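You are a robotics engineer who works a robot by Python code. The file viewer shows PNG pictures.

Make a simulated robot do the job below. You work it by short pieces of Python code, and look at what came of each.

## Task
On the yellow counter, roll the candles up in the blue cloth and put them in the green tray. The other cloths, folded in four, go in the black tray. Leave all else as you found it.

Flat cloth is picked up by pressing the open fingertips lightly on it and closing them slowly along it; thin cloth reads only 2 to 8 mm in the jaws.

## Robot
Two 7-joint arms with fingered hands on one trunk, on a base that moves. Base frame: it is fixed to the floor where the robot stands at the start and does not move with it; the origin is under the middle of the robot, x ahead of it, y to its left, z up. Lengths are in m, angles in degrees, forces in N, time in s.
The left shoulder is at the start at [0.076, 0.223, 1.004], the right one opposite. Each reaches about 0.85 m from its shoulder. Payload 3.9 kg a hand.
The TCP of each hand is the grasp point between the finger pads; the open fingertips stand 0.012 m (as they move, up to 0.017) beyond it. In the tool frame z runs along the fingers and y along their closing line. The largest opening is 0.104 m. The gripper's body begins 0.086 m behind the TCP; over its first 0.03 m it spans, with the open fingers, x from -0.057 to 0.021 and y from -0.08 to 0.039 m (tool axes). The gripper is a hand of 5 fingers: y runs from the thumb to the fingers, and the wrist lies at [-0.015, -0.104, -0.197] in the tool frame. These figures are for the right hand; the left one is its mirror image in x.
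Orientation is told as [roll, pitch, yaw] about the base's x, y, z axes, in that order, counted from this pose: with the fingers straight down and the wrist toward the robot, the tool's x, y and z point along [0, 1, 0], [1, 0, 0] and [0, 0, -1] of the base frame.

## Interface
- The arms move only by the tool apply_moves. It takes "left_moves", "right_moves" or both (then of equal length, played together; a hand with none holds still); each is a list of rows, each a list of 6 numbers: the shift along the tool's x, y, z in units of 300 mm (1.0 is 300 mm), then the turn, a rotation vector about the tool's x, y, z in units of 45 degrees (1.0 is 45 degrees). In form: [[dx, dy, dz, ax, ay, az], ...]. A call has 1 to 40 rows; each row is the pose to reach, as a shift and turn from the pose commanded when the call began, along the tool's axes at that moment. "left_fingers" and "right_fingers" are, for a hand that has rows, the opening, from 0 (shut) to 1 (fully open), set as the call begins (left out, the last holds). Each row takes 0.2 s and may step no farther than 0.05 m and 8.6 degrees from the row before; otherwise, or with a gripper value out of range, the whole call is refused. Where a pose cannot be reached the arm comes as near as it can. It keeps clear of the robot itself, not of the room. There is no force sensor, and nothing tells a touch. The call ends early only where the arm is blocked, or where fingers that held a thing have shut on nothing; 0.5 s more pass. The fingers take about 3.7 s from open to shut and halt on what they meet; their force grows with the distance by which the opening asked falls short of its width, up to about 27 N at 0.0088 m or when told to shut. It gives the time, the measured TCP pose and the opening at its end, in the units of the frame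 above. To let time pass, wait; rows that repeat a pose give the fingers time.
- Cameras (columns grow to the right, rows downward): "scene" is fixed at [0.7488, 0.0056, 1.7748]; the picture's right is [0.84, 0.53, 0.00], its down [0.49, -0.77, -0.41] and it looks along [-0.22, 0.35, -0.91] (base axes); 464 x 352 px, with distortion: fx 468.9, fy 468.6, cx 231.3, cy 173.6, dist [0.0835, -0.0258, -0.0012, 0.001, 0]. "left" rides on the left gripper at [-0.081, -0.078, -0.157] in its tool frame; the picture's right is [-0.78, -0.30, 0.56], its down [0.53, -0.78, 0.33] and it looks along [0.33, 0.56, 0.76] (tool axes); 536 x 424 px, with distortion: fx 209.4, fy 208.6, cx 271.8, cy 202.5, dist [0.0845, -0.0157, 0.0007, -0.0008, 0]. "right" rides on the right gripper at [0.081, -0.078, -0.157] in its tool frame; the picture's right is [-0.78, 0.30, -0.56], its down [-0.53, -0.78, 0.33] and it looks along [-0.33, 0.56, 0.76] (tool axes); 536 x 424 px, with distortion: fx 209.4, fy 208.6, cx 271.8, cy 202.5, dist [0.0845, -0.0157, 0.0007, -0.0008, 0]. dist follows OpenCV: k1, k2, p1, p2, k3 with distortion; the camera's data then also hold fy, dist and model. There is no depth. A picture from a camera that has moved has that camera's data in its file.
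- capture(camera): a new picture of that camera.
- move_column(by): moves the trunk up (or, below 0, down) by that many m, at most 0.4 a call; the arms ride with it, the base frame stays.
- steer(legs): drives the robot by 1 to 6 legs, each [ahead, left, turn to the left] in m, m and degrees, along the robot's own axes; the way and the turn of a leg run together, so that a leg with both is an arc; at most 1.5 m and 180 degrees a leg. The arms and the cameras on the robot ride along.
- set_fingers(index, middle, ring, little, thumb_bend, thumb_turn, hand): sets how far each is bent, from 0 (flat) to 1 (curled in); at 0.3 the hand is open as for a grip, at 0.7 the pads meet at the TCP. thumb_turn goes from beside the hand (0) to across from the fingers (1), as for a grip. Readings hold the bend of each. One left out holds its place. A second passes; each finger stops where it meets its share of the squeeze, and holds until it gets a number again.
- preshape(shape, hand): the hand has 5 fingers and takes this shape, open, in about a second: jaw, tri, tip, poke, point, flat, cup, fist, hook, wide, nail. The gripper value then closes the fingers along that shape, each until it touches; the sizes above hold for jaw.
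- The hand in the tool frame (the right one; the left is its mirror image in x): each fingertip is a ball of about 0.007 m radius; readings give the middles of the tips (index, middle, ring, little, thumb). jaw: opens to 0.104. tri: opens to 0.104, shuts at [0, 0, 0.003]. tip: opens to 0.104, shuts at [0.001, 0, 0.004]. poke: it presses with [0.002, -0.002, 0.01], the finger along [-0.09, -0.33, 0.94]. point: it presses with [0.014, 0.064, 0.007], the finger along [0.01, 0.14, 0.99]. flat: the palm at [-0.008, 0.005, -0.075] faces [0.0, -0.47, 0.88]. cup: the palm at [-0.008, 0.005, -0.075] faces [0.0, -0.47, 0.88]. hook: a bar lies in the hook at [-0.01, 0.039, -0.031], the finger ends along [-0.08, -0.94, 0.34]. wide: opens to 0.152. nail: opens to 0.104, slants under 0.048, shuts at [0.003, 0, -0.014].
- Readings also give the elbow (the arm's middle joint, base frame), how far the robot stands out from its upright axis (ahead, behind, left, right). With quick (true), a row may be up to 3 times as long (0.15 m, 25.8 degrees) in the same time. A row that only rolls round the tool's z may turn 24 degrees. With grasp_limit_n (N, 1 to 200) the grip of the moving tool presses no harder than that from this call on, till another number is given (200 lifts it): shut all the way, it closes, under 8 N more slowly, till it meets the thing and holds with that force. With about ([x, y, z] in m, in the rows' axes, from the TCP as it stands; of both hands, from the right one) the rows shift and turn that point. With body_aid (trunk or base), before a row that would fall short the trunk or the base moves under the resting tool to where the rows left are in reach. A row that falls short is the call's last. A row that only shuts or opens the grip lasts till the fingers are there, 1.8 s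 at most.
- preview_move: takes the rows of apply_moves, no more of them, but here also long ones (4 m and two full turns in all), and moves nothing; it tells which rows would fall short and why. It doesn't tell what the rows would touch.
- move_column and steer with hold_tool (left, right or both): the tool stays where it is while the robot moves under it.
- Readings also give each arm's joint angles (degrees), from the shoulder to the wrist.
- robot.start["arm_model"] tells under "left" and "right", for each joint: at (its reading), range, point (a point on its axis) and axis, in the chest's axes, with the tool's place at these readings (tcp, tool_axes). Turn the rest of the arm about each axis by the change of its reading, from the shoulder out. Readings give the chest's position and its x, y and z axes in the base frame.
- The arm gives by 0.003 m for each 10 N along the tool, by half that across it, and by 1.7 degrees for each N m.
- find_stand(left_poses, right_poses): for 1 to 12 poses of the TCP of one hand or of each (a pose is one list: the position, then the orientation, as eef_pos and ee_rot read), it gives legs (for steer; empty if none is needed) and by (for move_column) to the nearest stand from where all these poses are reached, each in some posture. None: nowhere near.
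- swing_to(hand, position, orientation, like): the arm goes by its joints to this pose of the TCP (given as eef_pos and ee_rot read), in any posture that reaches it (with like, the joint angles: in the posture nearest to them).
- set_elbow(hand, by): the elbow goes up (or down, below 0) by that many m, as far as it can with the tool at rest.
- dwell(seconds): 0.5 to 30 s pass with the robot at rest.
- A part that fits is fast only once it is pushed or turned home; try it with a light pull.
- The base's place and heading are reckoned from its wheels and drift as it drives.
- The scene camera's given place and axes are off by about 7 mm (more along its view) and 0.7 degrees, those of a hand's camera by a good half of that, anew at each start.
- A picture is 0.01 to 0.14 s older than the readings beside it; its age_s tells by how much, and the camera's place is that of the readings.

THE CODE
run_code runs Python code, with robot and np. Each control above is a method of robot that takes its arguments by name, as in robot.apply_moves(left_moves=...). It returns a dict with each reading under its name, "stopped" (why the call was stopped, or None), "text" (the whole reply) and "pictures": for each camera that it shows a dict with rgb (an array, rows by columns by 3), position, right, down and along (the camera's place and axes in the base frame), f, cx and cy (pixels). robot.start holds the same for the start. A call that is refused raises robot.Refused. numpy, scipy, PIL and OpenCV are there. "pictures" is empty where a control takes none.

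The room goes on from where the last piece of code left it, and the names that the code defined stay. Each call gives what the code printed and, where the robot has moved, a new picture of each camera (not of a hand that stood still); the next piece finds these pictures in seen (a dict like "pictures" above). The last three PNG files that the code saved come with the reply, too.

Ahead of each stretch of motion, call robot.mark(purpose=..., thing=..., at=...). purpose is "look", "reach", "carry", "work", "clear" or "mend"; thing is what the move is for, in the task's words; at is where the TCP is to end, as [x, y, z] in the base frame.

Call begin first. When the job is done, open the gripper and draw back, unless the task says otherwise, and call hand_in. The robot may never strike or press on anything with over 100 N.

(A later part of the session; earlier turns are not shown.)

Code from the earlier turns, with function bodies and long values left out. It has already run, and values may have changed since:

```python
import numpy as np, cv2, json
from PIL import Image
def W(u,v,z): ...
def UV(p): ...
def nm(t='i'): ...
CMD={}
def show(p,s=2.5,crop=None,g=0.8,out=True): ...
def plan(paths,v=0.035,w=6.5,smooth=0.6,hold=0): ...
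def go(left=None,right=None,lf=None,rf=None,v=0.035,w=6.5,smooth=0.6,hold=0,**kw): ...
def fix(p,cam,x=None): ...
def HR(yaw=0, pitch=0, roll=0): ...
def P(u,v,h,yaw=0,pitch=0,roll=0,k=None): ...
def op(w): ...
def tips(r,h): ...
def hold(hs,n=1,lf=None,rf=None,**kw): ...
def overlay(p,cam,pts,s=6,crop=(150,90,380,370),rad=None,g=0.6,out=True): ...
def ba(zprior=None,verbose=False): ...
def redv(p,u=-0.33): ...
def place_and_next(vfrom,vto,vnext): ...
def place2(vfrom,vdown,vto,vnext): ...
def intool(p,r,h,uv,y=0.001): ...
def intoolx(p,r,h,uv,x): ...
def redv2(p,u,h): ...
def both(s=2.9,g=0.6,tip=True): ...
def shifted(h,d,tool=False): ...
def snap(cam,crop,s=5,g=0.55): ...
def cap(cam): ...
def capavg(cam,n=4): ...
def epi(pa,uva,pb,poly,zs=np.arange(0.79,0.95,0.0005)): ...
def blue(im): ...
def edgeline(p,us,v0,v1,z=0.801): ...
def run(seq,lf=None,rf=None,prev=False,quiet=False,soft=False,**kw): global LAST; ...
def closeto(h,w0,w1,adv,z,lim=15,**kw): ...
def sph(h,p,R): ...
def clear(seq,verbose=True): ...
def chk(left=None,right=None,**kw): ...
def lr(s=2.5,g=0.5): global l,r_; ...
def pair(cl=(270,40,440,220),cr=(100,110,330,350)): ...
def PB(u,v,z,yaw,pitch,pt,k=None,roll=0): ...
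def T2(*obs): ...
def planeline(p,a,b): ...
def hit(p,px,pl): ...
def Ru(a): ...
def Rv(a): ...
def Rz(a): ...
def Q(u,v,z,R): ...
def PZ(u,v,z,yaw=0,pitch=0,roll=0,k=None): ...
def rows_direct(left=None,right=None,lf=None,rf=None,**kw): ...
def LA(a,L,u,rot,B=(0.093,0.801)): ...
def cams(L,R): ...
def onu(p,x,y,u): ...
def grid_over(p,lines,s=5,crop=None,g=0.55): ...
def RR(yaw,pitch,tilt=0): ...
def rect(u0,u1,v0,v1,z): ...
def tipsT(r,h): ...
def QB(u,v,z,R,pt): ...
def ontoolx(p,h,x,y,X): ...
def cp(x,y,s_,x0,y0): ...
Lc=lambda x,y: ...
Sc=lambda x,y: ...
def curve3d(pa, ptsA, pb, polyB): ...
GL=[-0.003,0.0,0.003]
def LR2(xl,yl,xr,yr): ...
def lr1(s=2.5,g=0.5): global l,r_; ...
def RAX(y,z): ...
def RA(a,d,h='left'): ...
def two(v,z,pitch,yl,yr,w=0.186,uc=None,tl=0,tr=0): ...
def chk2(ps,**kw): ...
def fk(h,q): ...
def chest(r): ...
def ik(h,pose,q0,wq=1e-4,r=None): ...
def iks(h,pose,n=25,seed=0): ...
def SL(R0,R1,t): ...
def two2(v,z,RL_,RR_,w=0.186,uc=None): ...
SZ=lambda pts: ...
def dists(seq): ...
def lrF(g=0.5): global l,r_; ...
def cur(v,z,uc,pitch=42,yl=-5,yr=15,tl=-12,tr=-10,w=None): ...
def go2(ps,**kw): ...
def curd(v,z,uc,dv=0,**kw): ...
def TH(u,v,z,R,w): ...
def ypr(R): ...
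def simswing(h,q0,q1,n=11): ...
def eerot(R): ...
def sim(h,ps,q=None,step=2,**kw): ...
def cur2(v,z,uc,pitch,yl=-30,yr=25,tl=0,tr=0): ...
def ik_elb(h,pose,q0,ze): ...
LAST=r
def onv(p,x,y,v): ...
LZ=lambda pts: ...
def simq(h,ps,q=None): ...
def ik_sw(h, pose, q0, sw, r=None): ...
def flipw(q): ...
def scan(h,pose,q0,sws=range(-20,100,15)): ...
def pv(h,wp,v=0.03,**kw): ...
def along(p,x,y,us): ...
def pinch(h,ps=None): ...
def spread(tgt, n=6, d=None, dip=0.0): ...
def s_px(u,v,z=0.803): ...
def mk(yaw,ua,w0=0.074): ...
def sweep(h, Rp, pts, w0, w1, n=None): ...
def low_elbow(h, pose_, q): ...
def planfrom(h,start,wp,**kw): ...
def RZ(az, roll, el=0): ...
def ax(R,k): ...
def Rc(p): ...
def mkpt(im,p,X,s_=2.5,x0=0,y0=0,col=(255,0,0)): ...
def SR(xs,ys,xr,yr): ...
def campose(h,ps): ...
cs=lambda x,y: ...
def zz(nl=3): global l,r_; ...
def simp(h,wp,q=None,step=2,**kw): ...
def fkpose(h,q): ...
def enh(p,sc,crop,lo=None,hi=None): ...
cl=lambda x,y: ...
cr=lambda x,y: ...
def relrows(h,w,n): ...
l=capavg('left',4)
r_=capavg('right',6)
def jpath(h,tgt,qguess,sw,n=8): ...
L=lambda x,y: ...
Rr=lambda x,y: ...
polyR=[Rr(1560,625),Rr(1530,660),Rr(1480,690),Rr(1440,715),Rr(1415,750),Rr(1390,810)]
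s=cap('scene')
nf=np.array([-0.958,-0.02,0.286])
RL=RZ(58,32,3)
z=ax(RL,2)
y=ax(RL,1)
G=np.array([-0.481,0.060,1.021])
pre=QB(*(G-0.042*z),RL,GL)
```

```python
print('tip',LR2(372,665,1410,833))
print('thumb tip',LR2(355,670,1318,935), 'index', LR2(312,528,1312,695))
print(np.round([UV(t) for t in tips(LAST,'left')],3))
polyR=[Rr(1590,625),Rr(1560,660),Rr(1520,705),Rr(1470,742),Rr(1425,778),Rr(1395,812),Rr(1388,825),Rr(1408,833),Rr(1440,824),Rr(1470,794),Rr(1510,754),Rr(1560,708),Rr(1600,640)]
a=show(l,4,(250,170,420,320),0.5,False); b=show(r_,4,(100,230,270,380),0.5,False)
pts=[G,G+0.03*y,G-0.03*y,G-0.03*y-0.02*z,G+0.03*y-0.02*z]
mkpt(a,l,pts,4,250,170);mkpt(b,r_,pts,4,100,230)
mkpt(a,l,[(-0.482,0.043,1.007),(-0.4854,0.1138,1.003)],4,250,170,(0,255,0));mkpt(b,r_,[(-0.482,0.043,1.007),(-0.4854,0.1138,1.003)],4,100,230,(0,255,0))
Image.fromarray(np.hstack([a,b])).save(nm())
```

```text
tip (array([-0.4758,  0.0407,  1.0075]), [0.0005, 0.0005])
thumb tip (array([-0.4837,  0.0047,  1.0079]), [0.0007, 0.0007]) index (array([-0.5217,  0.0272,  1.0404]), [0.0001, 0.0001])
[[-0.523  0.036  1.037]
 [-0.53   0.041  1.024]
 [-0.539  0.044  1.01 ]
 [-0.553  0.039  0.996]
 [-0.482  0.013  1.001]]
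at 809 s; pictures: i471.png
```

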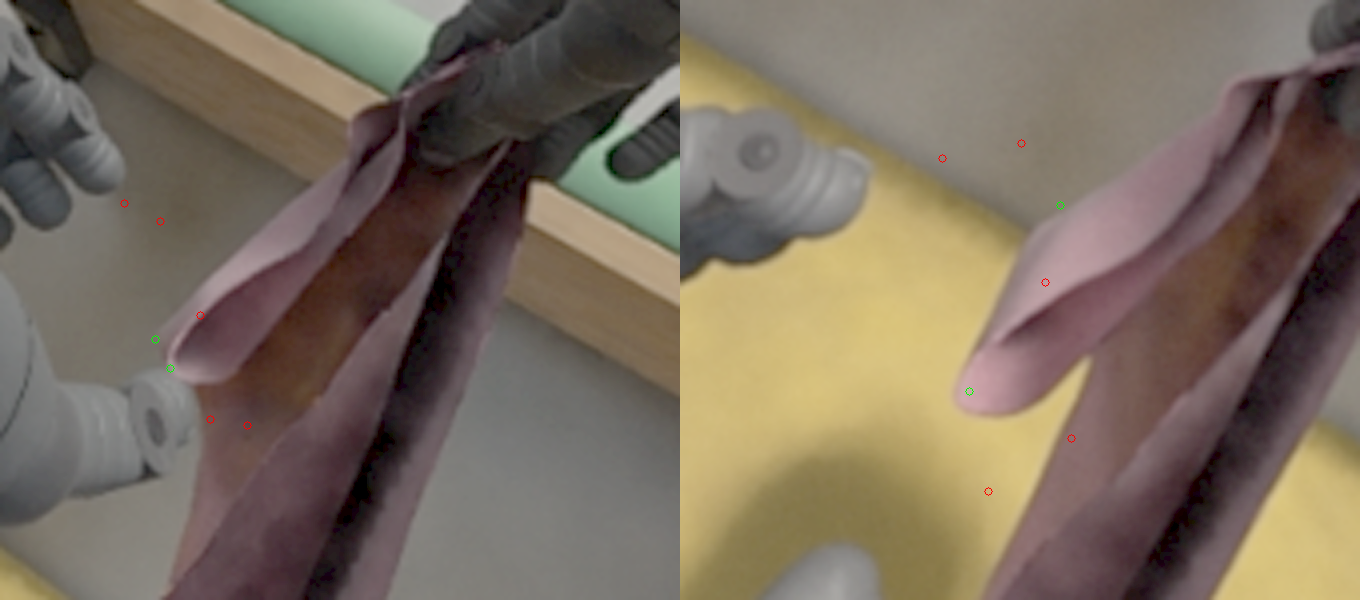

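```python
G=np.array([-0.474,0.061,1.024])
mid=G-0.02*z-0.004*y+np.array([0.002,0,-0.004])
r=go(left=[QB(*mid,RL,GL),QB(*G,RL,GL)],lf=op(0.04),v=0.015)
lr()
```

```text
t 810.1 stopped None
  left uvz [-0.4767  0.0593  1.0221] rot [-93.5, -32.0, 161.3] w 0.0403 elb [-0.81 -0.2   0.96] q [32, 0, -78, 83, -80, -83, 158]
  right uvz [-0.45    0.0679  1.1015] rot [0.2, -48.2, 113.5] w 0.0 elb [-0.35 -0.33  0.92] q [13, 7, -8, 133, 14, -58, 1]
at 810 s; pictures: scene, left, i472.png
```

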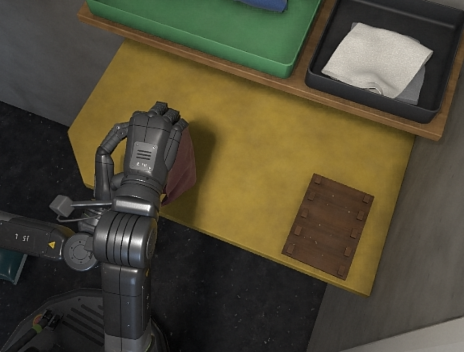

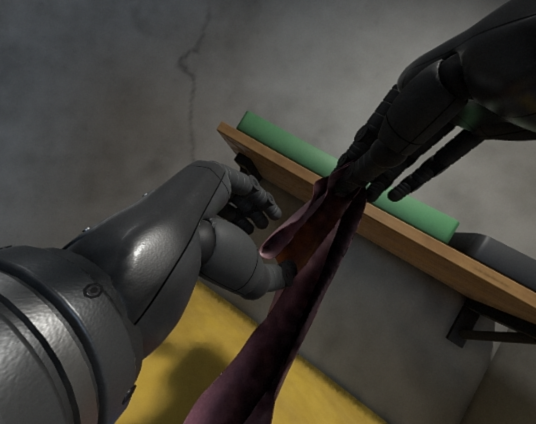

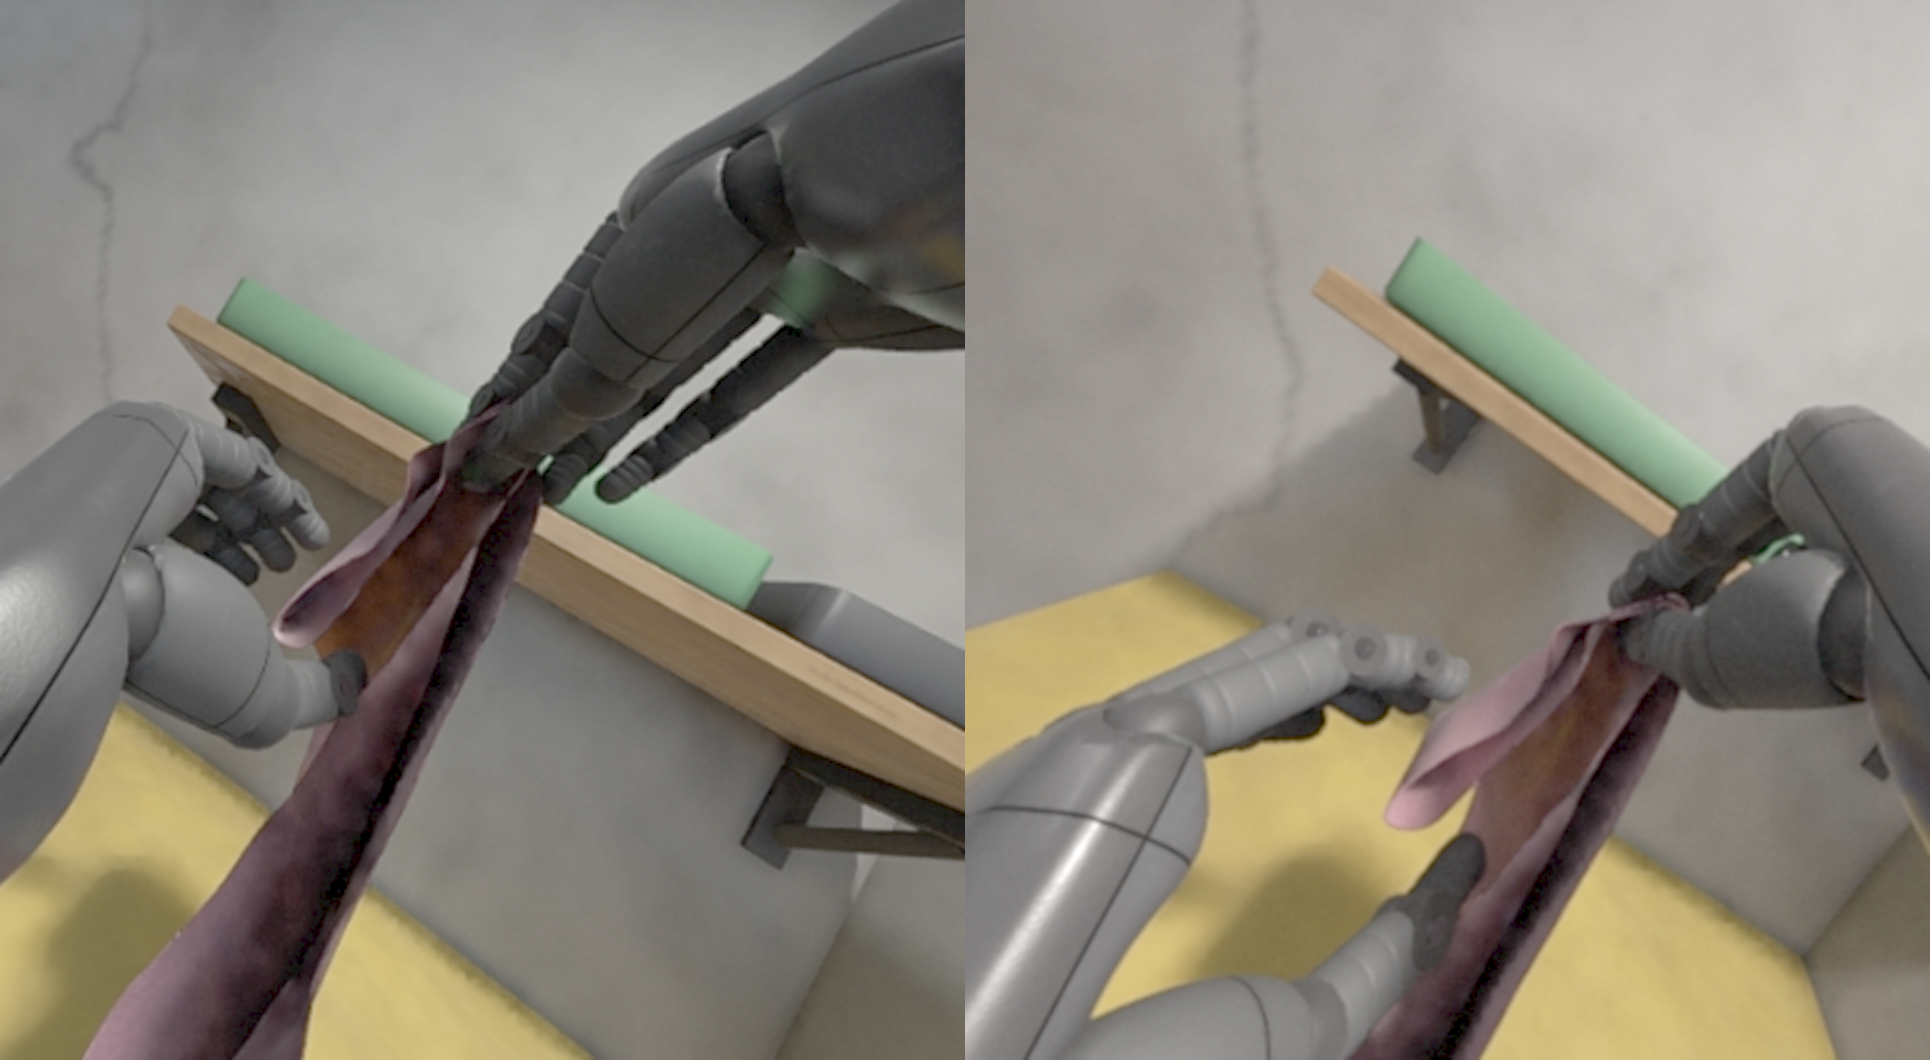

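```python
X,e=LR2(293,648,1408,829);print(X,e)
tl=lambda X,h='left': np.round(CMD[h][1].T@(np.array(W(*X))-CMD[h][0]),4)
print('tool',tl(X))
polyR=[Rr(1590,625),Rr(1560,660),Rr(1520,705),Rr(1470,742),Rr(1425,775),Rr(1395,808),Rr(1388,822),Rr(1408,829),Rr(1440,821),Rr(1470,792),Rr(1510,752),Rr(1560,708),Rr(1600,640)]
enh(l,7,(240,160,380,300));enh(r_,7,(130,230,290,380))
print('kink',tl((-0.4854,0.1138,1.003)),'right pinch',tl(pinch('right')))
```

```text
[-0.4759  0.0421  1.0076] [0.0013, 0.0013]
tool [ 0.0057 -0.0153 -0.0149]
kink [0.0365 0.0197 0.0406] right pinch [-0.0726  0.0301  0.0247]
at 810 s; pictures: i473.png, i474.png
```

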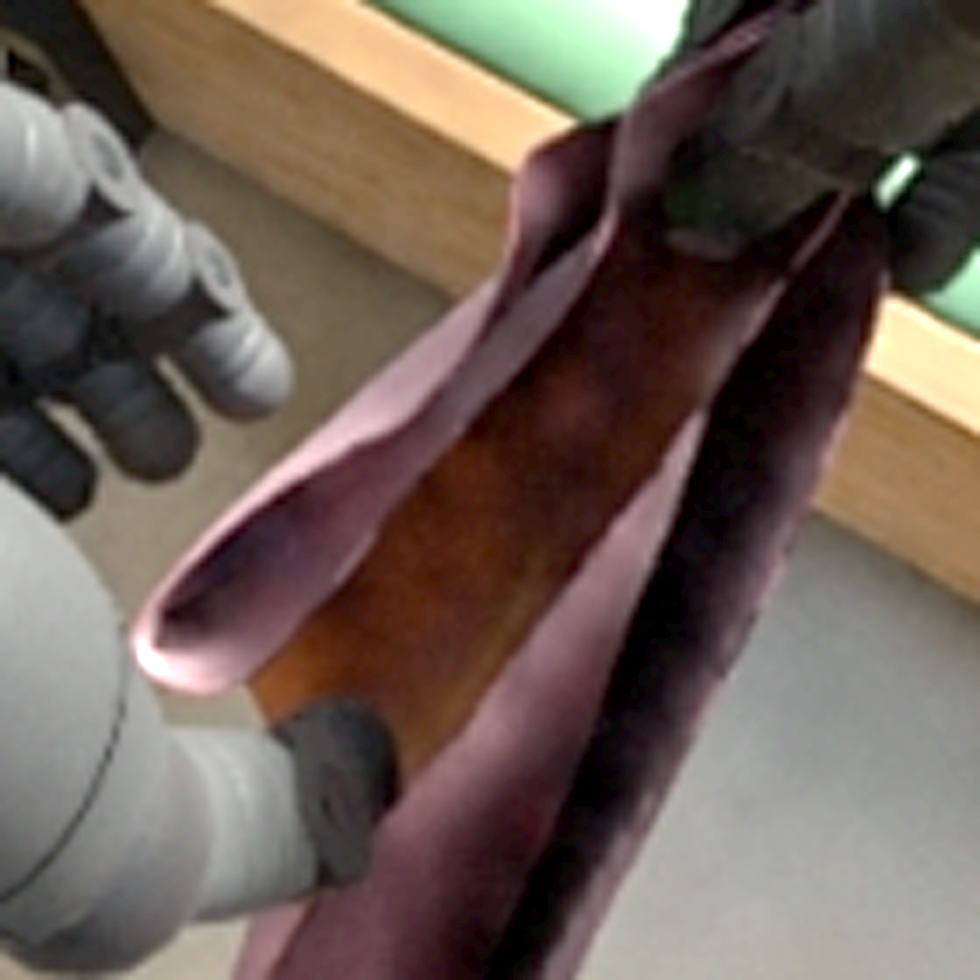

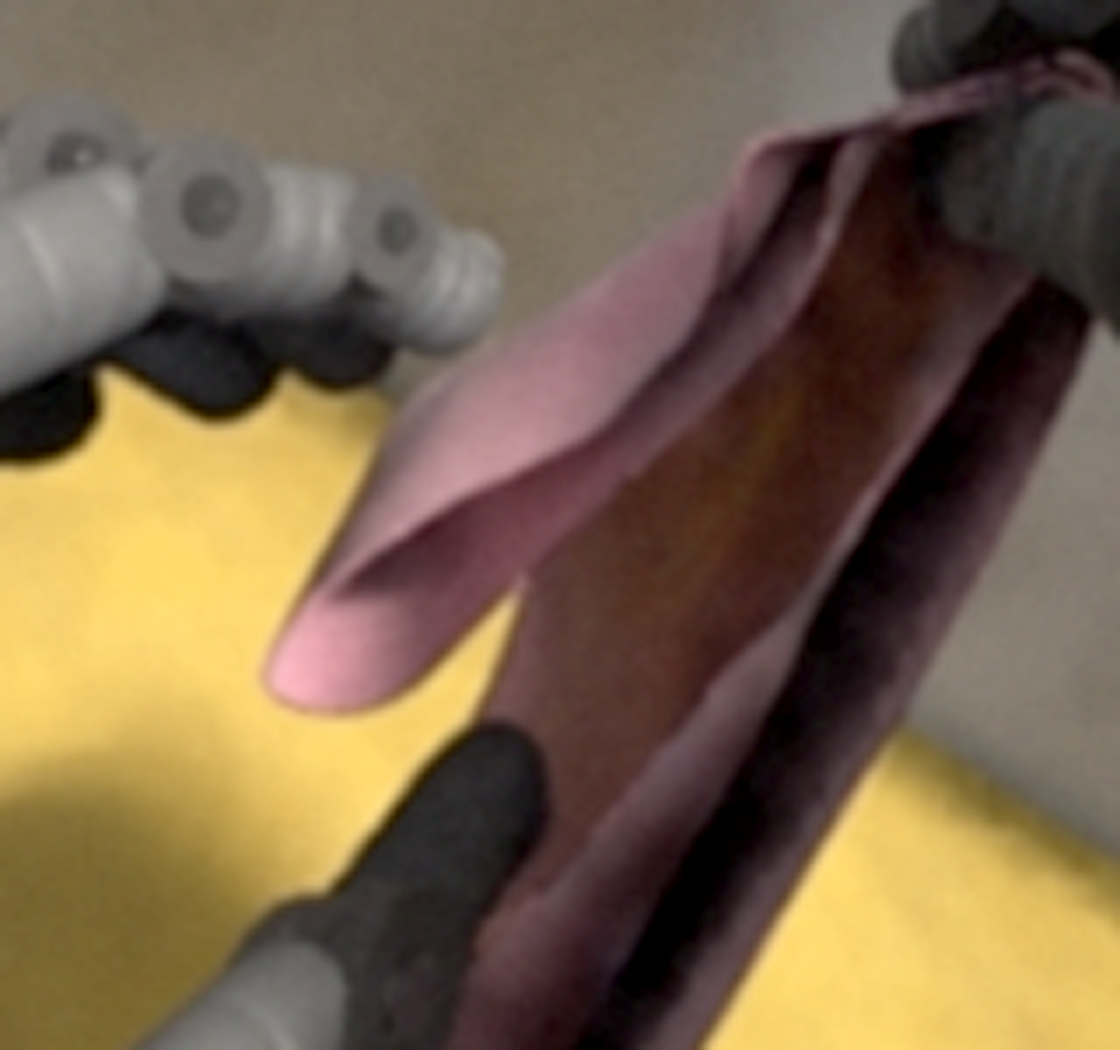

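```python
p1=shifted('left',(-0.002,0,0.002),tool=True)
r=run({'left':[p1]*9},lf=0,grasp_limit_n=22,soft=True)
lr()
print(np.linalg.norm(pinch('left')-pinch('right')))
```

```text
t 812.7 stopped None
  left uvz [-0.475   0.0597  1.0236] rot [-93.6, -32.1, 161.3] w 0.0 elb [-0.81 -0.2   0.96] q [32, 0, -78, 83, -80, -83, 158]
  right uvz [-0.45    0.0679  1.1013] rot [0.2, -48.2, 113.5] w 0.0 elb [-0.35 -0.33  0.92] q [13, 7, -8, 133, 14, -58, 1]
0.0765573487777603
at 814 s; pictures: scene, left, i475.png
```

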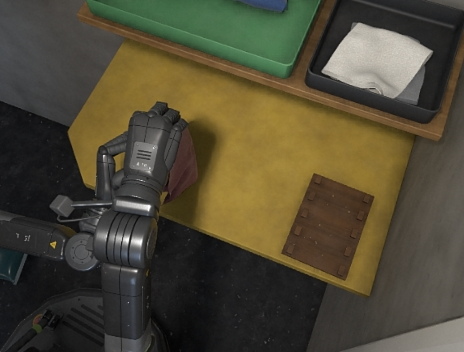

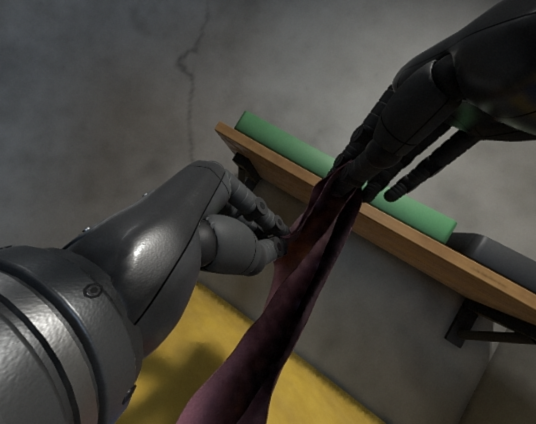

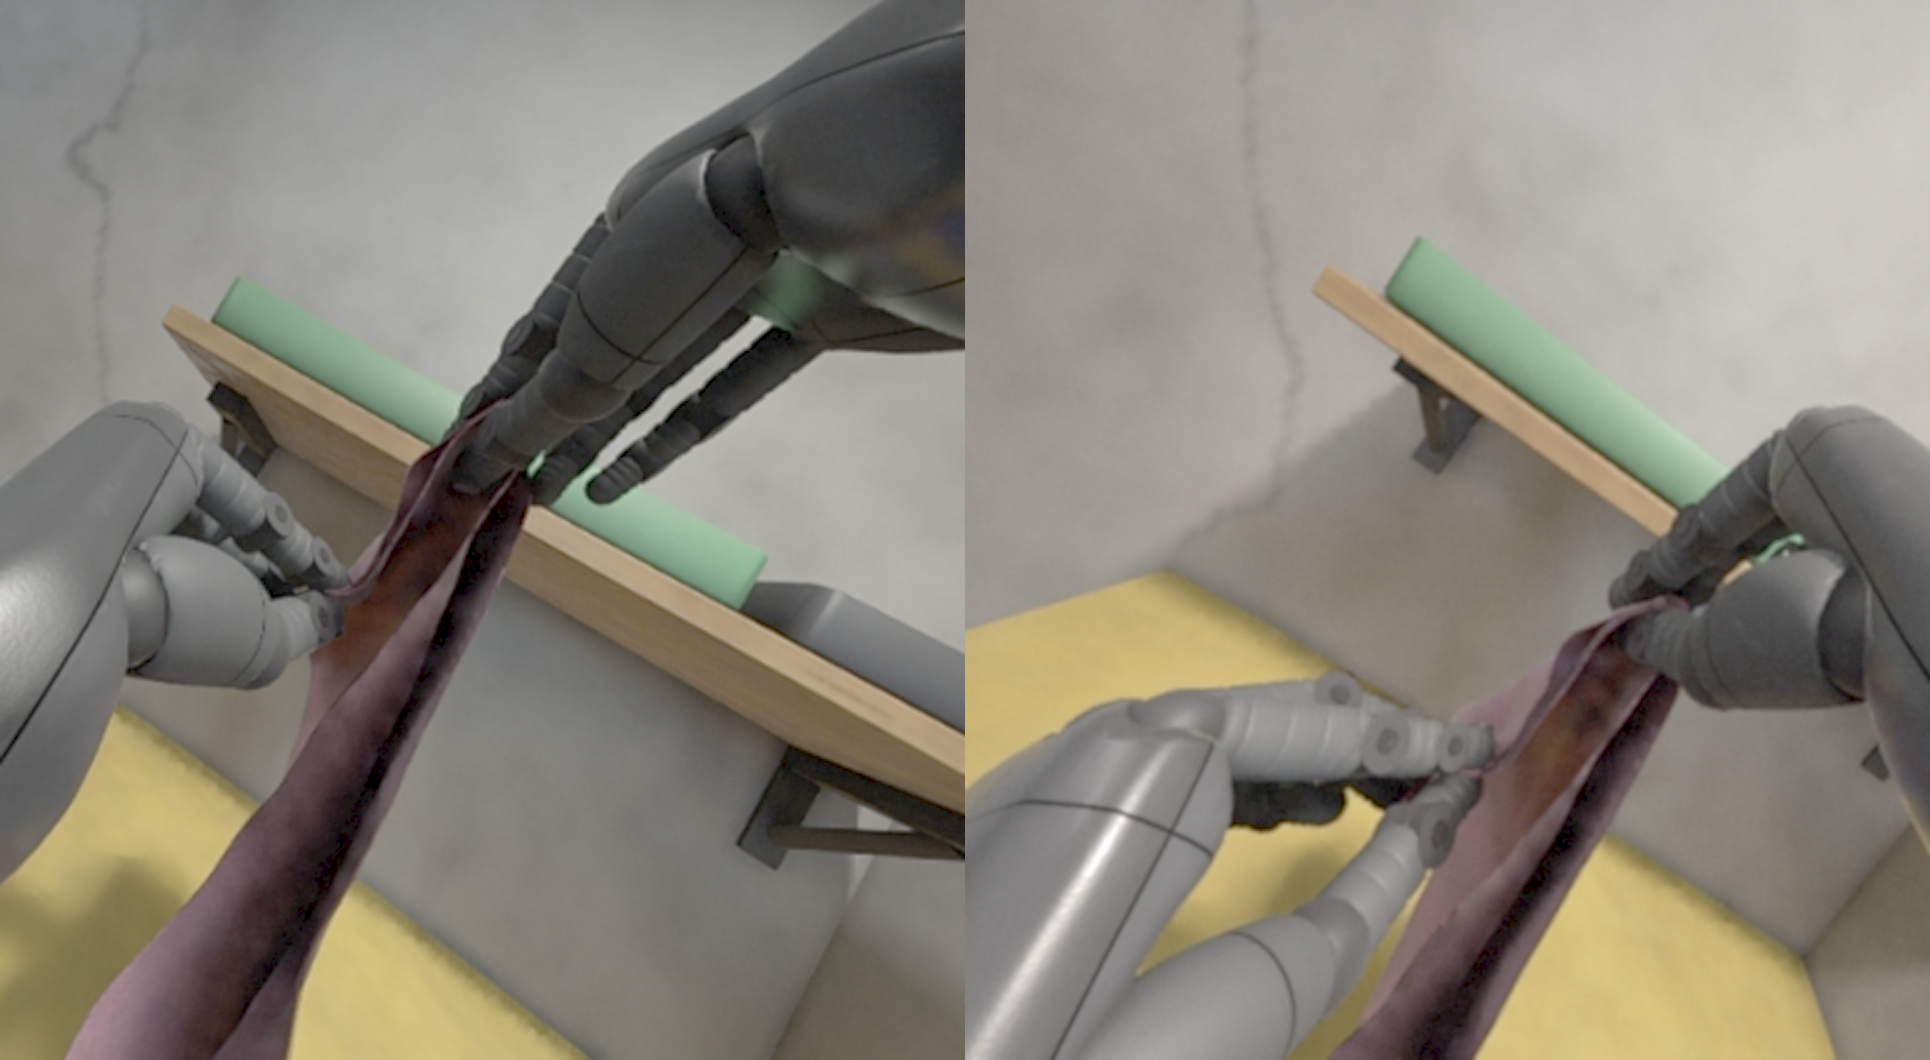

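```python
enh(l,8,(240,170,360,280));enh(r_,8,(150,230,290,360))
W2=0.076;uc=-0.44;K2=dict(yl=-32,yr=28,tl=-8,tr=10)
sp=spread(cur2(-0.01,1.075,uc,44,**K2),dip=0.004)
chk(left=[a for a,b in sp],right=[b for a,b in sp])
simp('left',[a for a,b in sp]);simp('right',[b for a,b in sp])
print(dists(plan({'left':[a for a,b in sp],'right':[b for a,b in sp]})))
```

```text
clear {'hands': (0.027, 7, (5, 5))}
15 rows every row is in reach
left 
   [33, 2, -78, 86, -79, -81, 154] 0.0 [-0.82 -0.2   0.96]
   [34, 7, -79, 96, -73, -77, 139] 0.0 [-0.85 -0.19  0.97]
   [37, 12, -80, 105, -65, -73, 123] 0.0 [-0.87 -0.18  0.98]
   [41, 15, -81, 113, -53, -72, 107] 0.0 [-0.89 -0.16  0.99]
   [46, 17, -82, 119, -39, -74, 92] 0.0 [-0.9  -0.14  1.02]
   [53, 16, -82, 123, -25, -79, 78] 0.0 [-0.89 -0.12  1.04]
   [59, 14, -81, 125, -11, -84, 67] 0.0 [-0.88 -0.1   1.07]
   [61, 14, -81, 126, -8, -86, 64] 0.0 [-0.87 -0.09  1.08]
   [13, 11, -7, 134, 19, -60, 0] 0.0 [-0.33 -0.34  0.93]
   [9, 23, 0, 137, 37, -61, -6] 0.0 [-0.26 -0.37  0.94]
   [4, 31, 5, 139, 50, -60, -11] 0.0 [-0.23 -0.4   0.96]
   [4, 31, 5, 139, 50, -60, -11] 0.0 [-0.23 -0.4   0.96]
[0.076, 0.075, 0.074, 0.073, 0.073, 0.072, 0.072, 0.072, 0.072, 0.073, 0.073, 0.074, 0.075, 0.076]
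at 814 s; pictures: scene, i476.png, i477.png
```

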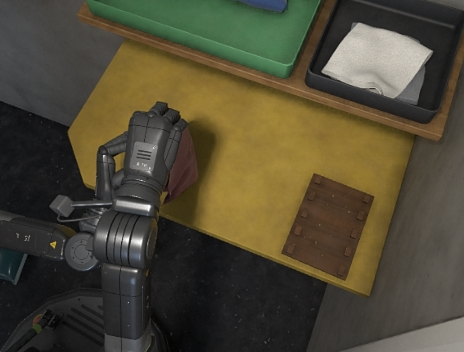

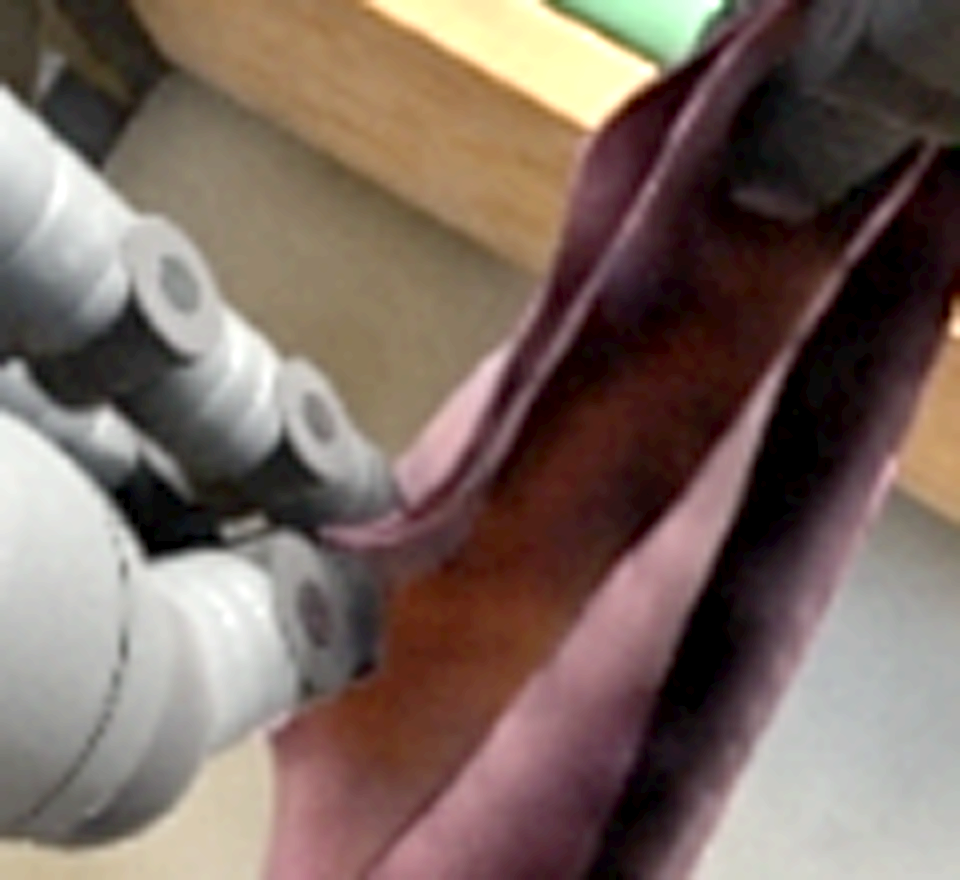

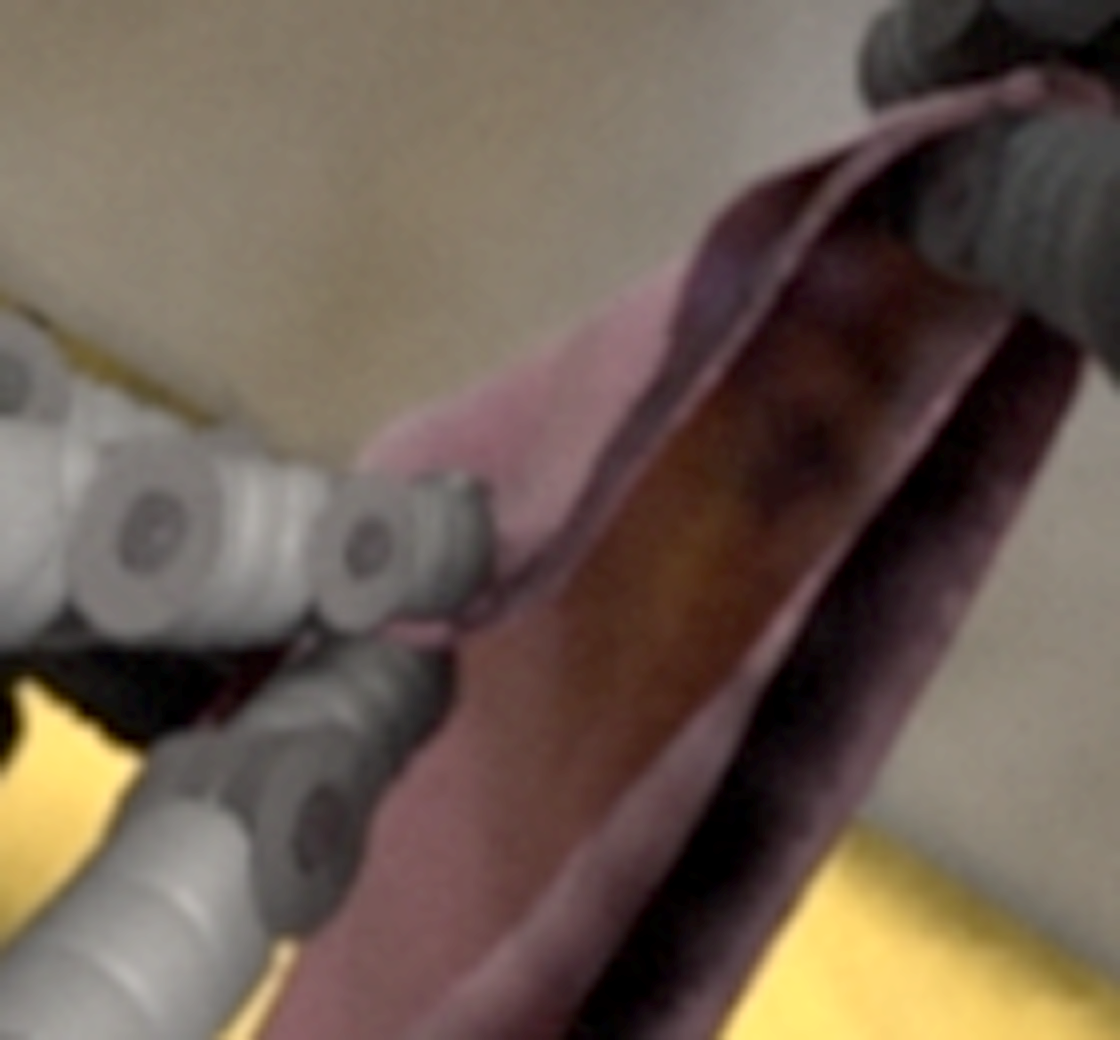

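```python
A=lambda x,y:cp(x,y,8,240,170);B=lambda x,y:cp(x,y,8,150,230)
poly=[B(215,722),B(260,680),B(310,640),B(390,630),B(460,628),B(540,585),B(620,500),B(720,365),B(800,240),B(880,150),B(980,105),B(1040,85)]
o=curve3d(l,[A(330,535),A(380,540),A(450,505),A(510,425),A(600,270),A(680,130)],r_,poly)
for X,e in o: print(tl(X),tl(X,'right'))
```

```text
[280.8 236.4] (array([-0.4713,  0.0443,  1.0312]), 0.0001)
[287. 237.] (array([-0.4667,  0.0468,  1.0334]), 0.0)
[295.8 232.6] (array([-0.4623,  0.051 ,  1.0404]), 0.0)
[303.2 222.6] (array([-0.4612,  0.0511,  1.0512]), 0.0)
[314.5 203.2] (array([-0.4616,  0.0494,  1.0706]), 0.0)
[324.5 185.8] (array([-0.4622,  0.0487,  1.088 ]), 0.0)
[-0.0136 -0.0053 -0.0113] [ 0.0243 -0.0657  0.0329]
[-0.0166 -0.0064 -0.0067] [ 0.0193 -0.0631  0.0325]
[-0.0231 -0.0042 -0.0004] [ 0.0141 -0.0557  0.0302]
[-0.0326  0.0008  0.0008] [ 0.013  -0.0478  0.0229]
[-0.0494  0.0106  0.0002] [ 0.0137 -0.0344  0.0087]
[-0.0641  0.02    0.0002] [ 0.0145 -0.0219 -0.0033]
at 814 s; pictures: none, as the robot has not moved
```

```python
robot.mark(purpose='work',thing='pink cloth',at=list(map(float,W(uc,-0.01,1.075))))
r=go(left=[a for a,b in sp],right=[b for a,b in sp],soft=True)
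lr()
```

```text
t 817.0 stopped None
  left uvz [-0.4799 -0.0116  1.0788] rot [8.6, -39.1, 63.5] w 0.0 elb [-0.87 -0.09  1.07] q [59, 13, -79, 126, -8, -86, 62]
  right uvz [-0.3988 -0.0117  1.0777] rot [-10.9, -38.7, 136.8] w 0.0 elb [-0.2  -0.41  0.98] q [3, 38, 3, 139, 49, -54, -6]
at 819 s; pictures: scene, right, left, i478.png
```

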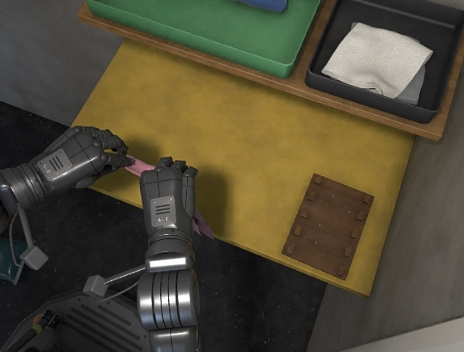

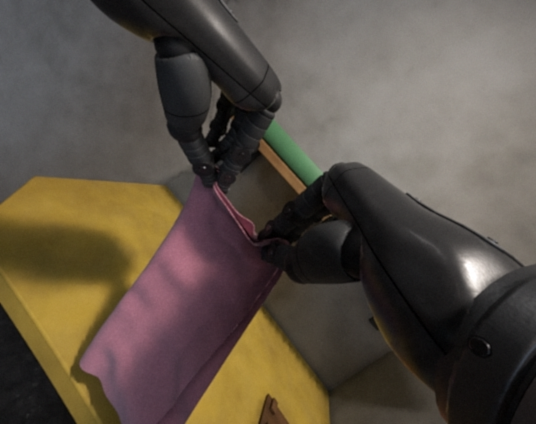

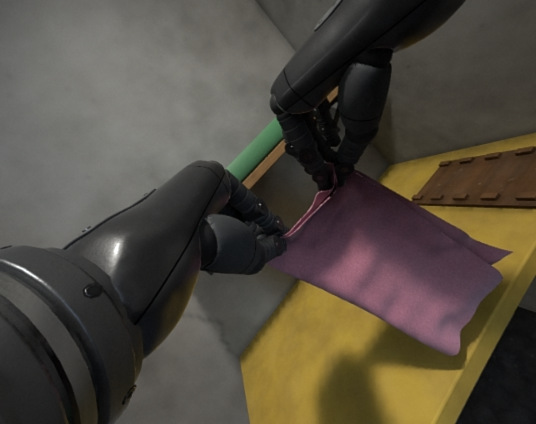

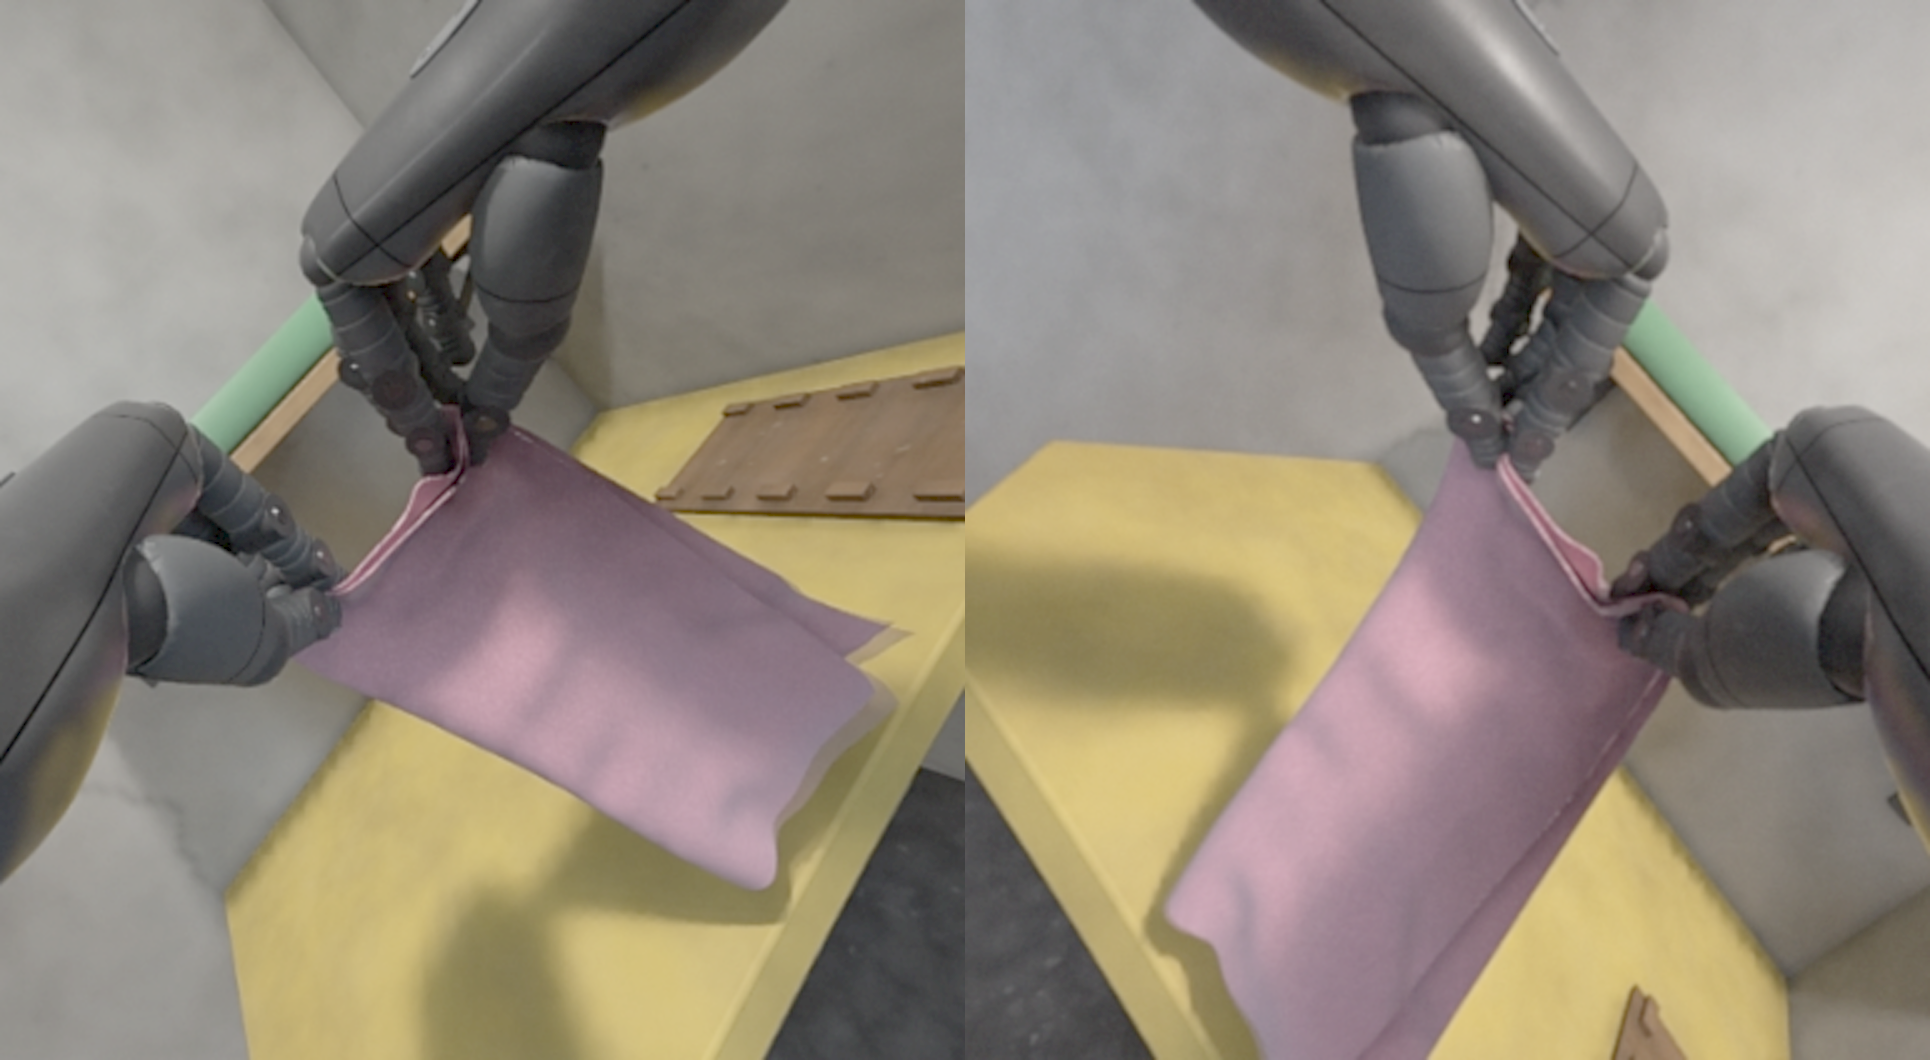

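```python
import time;time.sleep(1.5)
lr1()
enh(l,5,(340,200,536,380));enh(r_,5,(60,270,260,424))
s=cap('scene')
```

```text
at 819 s; pictures: i479.png, i480.png, i481.png
```

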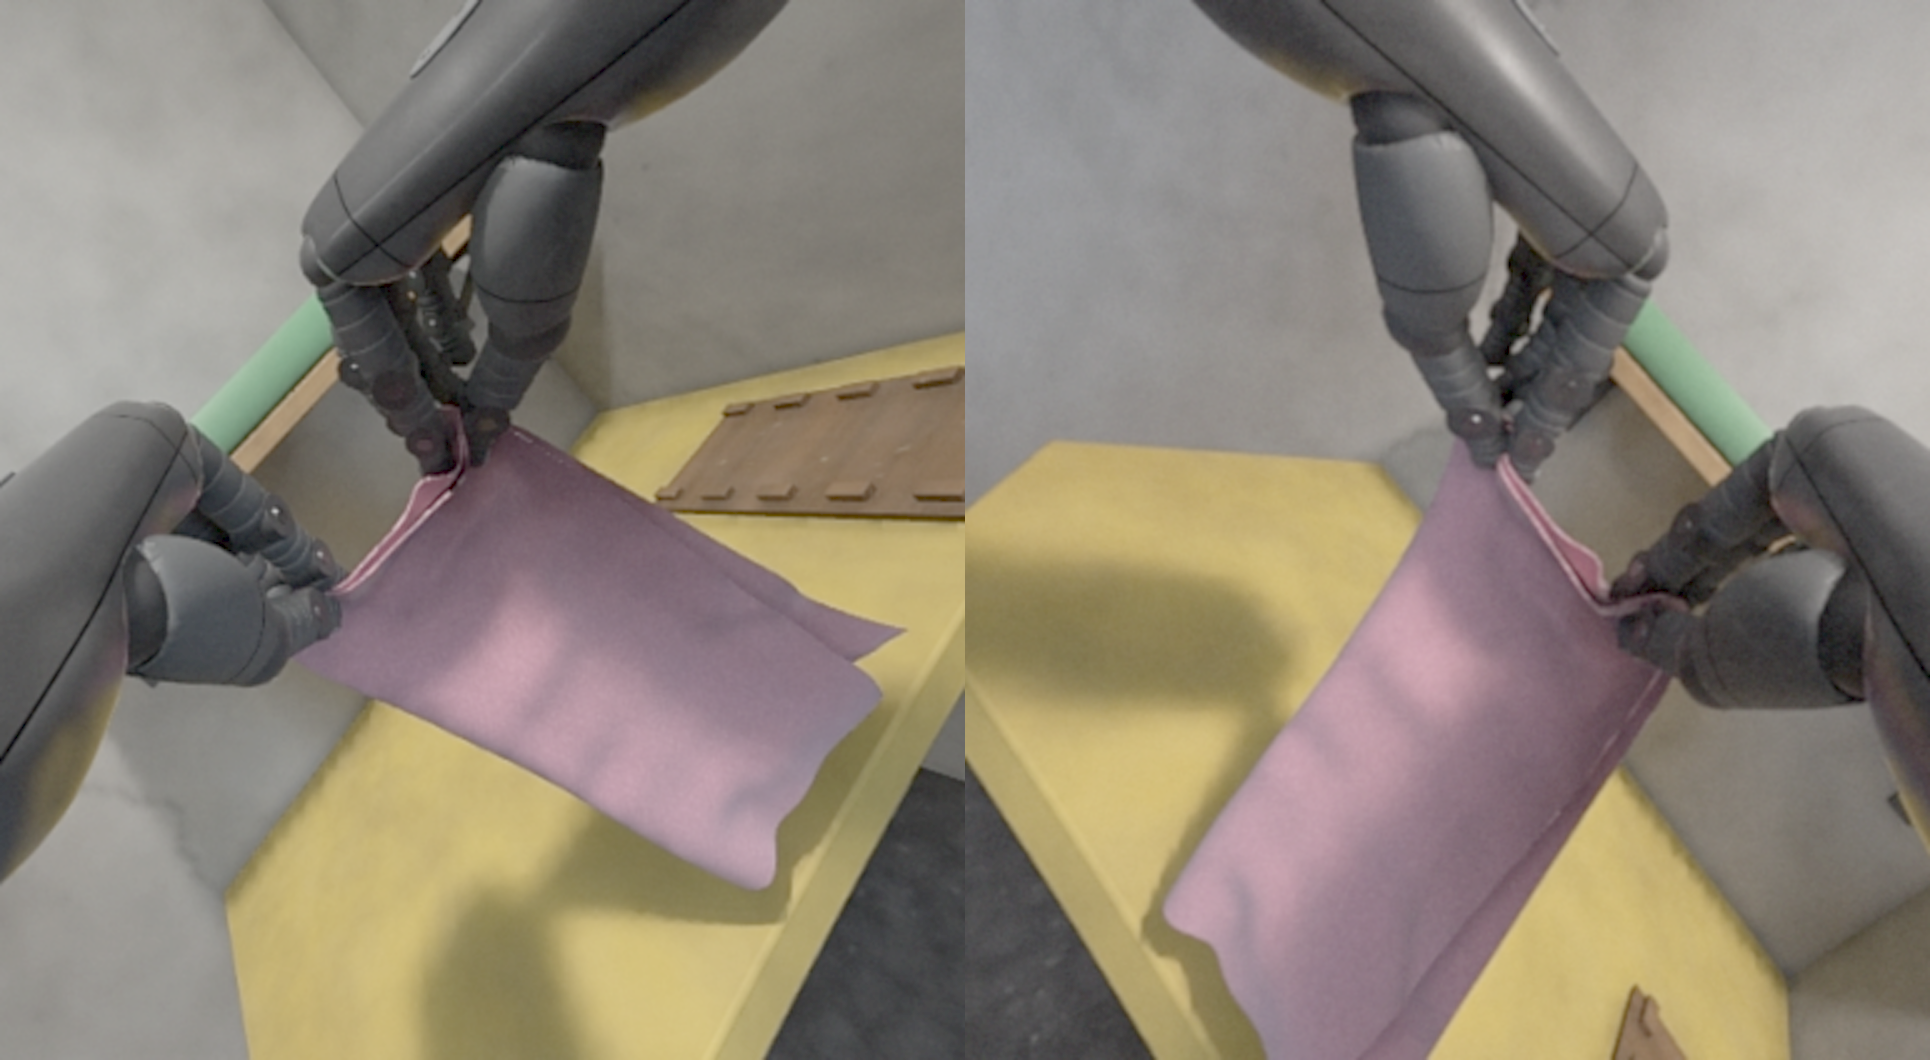

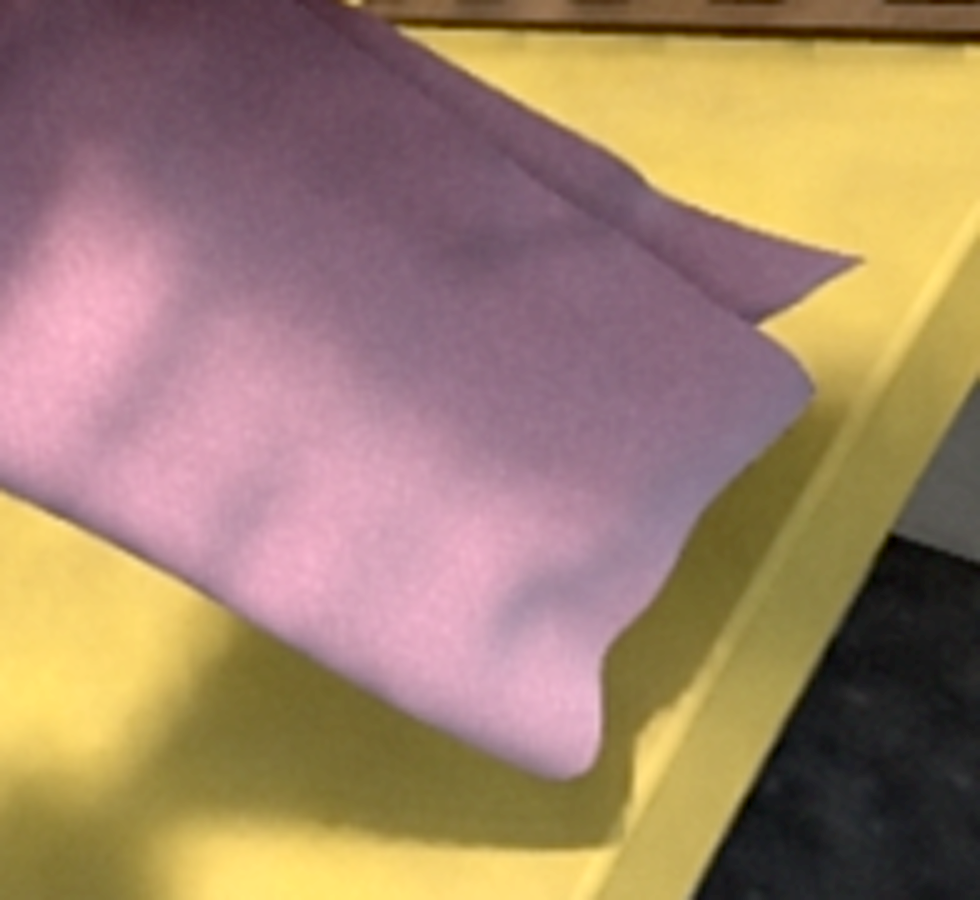

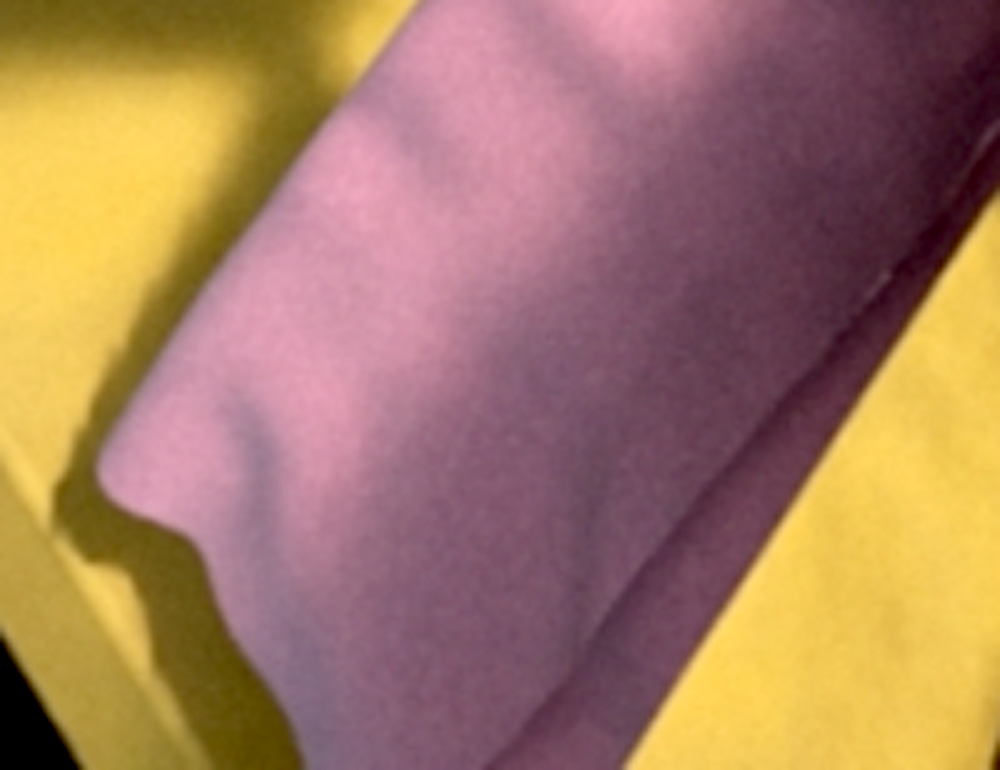

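```python
print('fold bottom',LR2(765,886,1170,918))
print('hem kink',LR2(778,830,1215,945))
print('fold mid',LR2(560,783,1310,690))
for v_ in (-0.02,0,0.02,0.04):
    print(v_,onv(l,*L(882,693),v_),onv(l,*L(906,630),v_))
show(s,5,(130,140,260,260),0.6)
```

```text
fold bottom (array([-0.4352, -0.0092,  0.8284]), [0.0025, 0.0025])
hem kink (array([-0.4136, -0.0125,  0.8439]), [0.0018, 0.0018])
fold mid (array([-0.4656, -0.0088,  0.9446]), [0.0016, 0.0016])
-0.02 [-0.3352 -0.02    0.8484] [-0.3037 -0.02    0.8554]
0 [-0.3172  0.      0.815 ] [-0.2821  0.      0.8227]
0.02 [-0.2992  0.02    0.7816] [-0.2605  0.02    0.7901]
0.04 [-0.2812  0.04    0.7482] [-0.2389  0.04    0.7575]
at 819 s; pictures: im482.png
```

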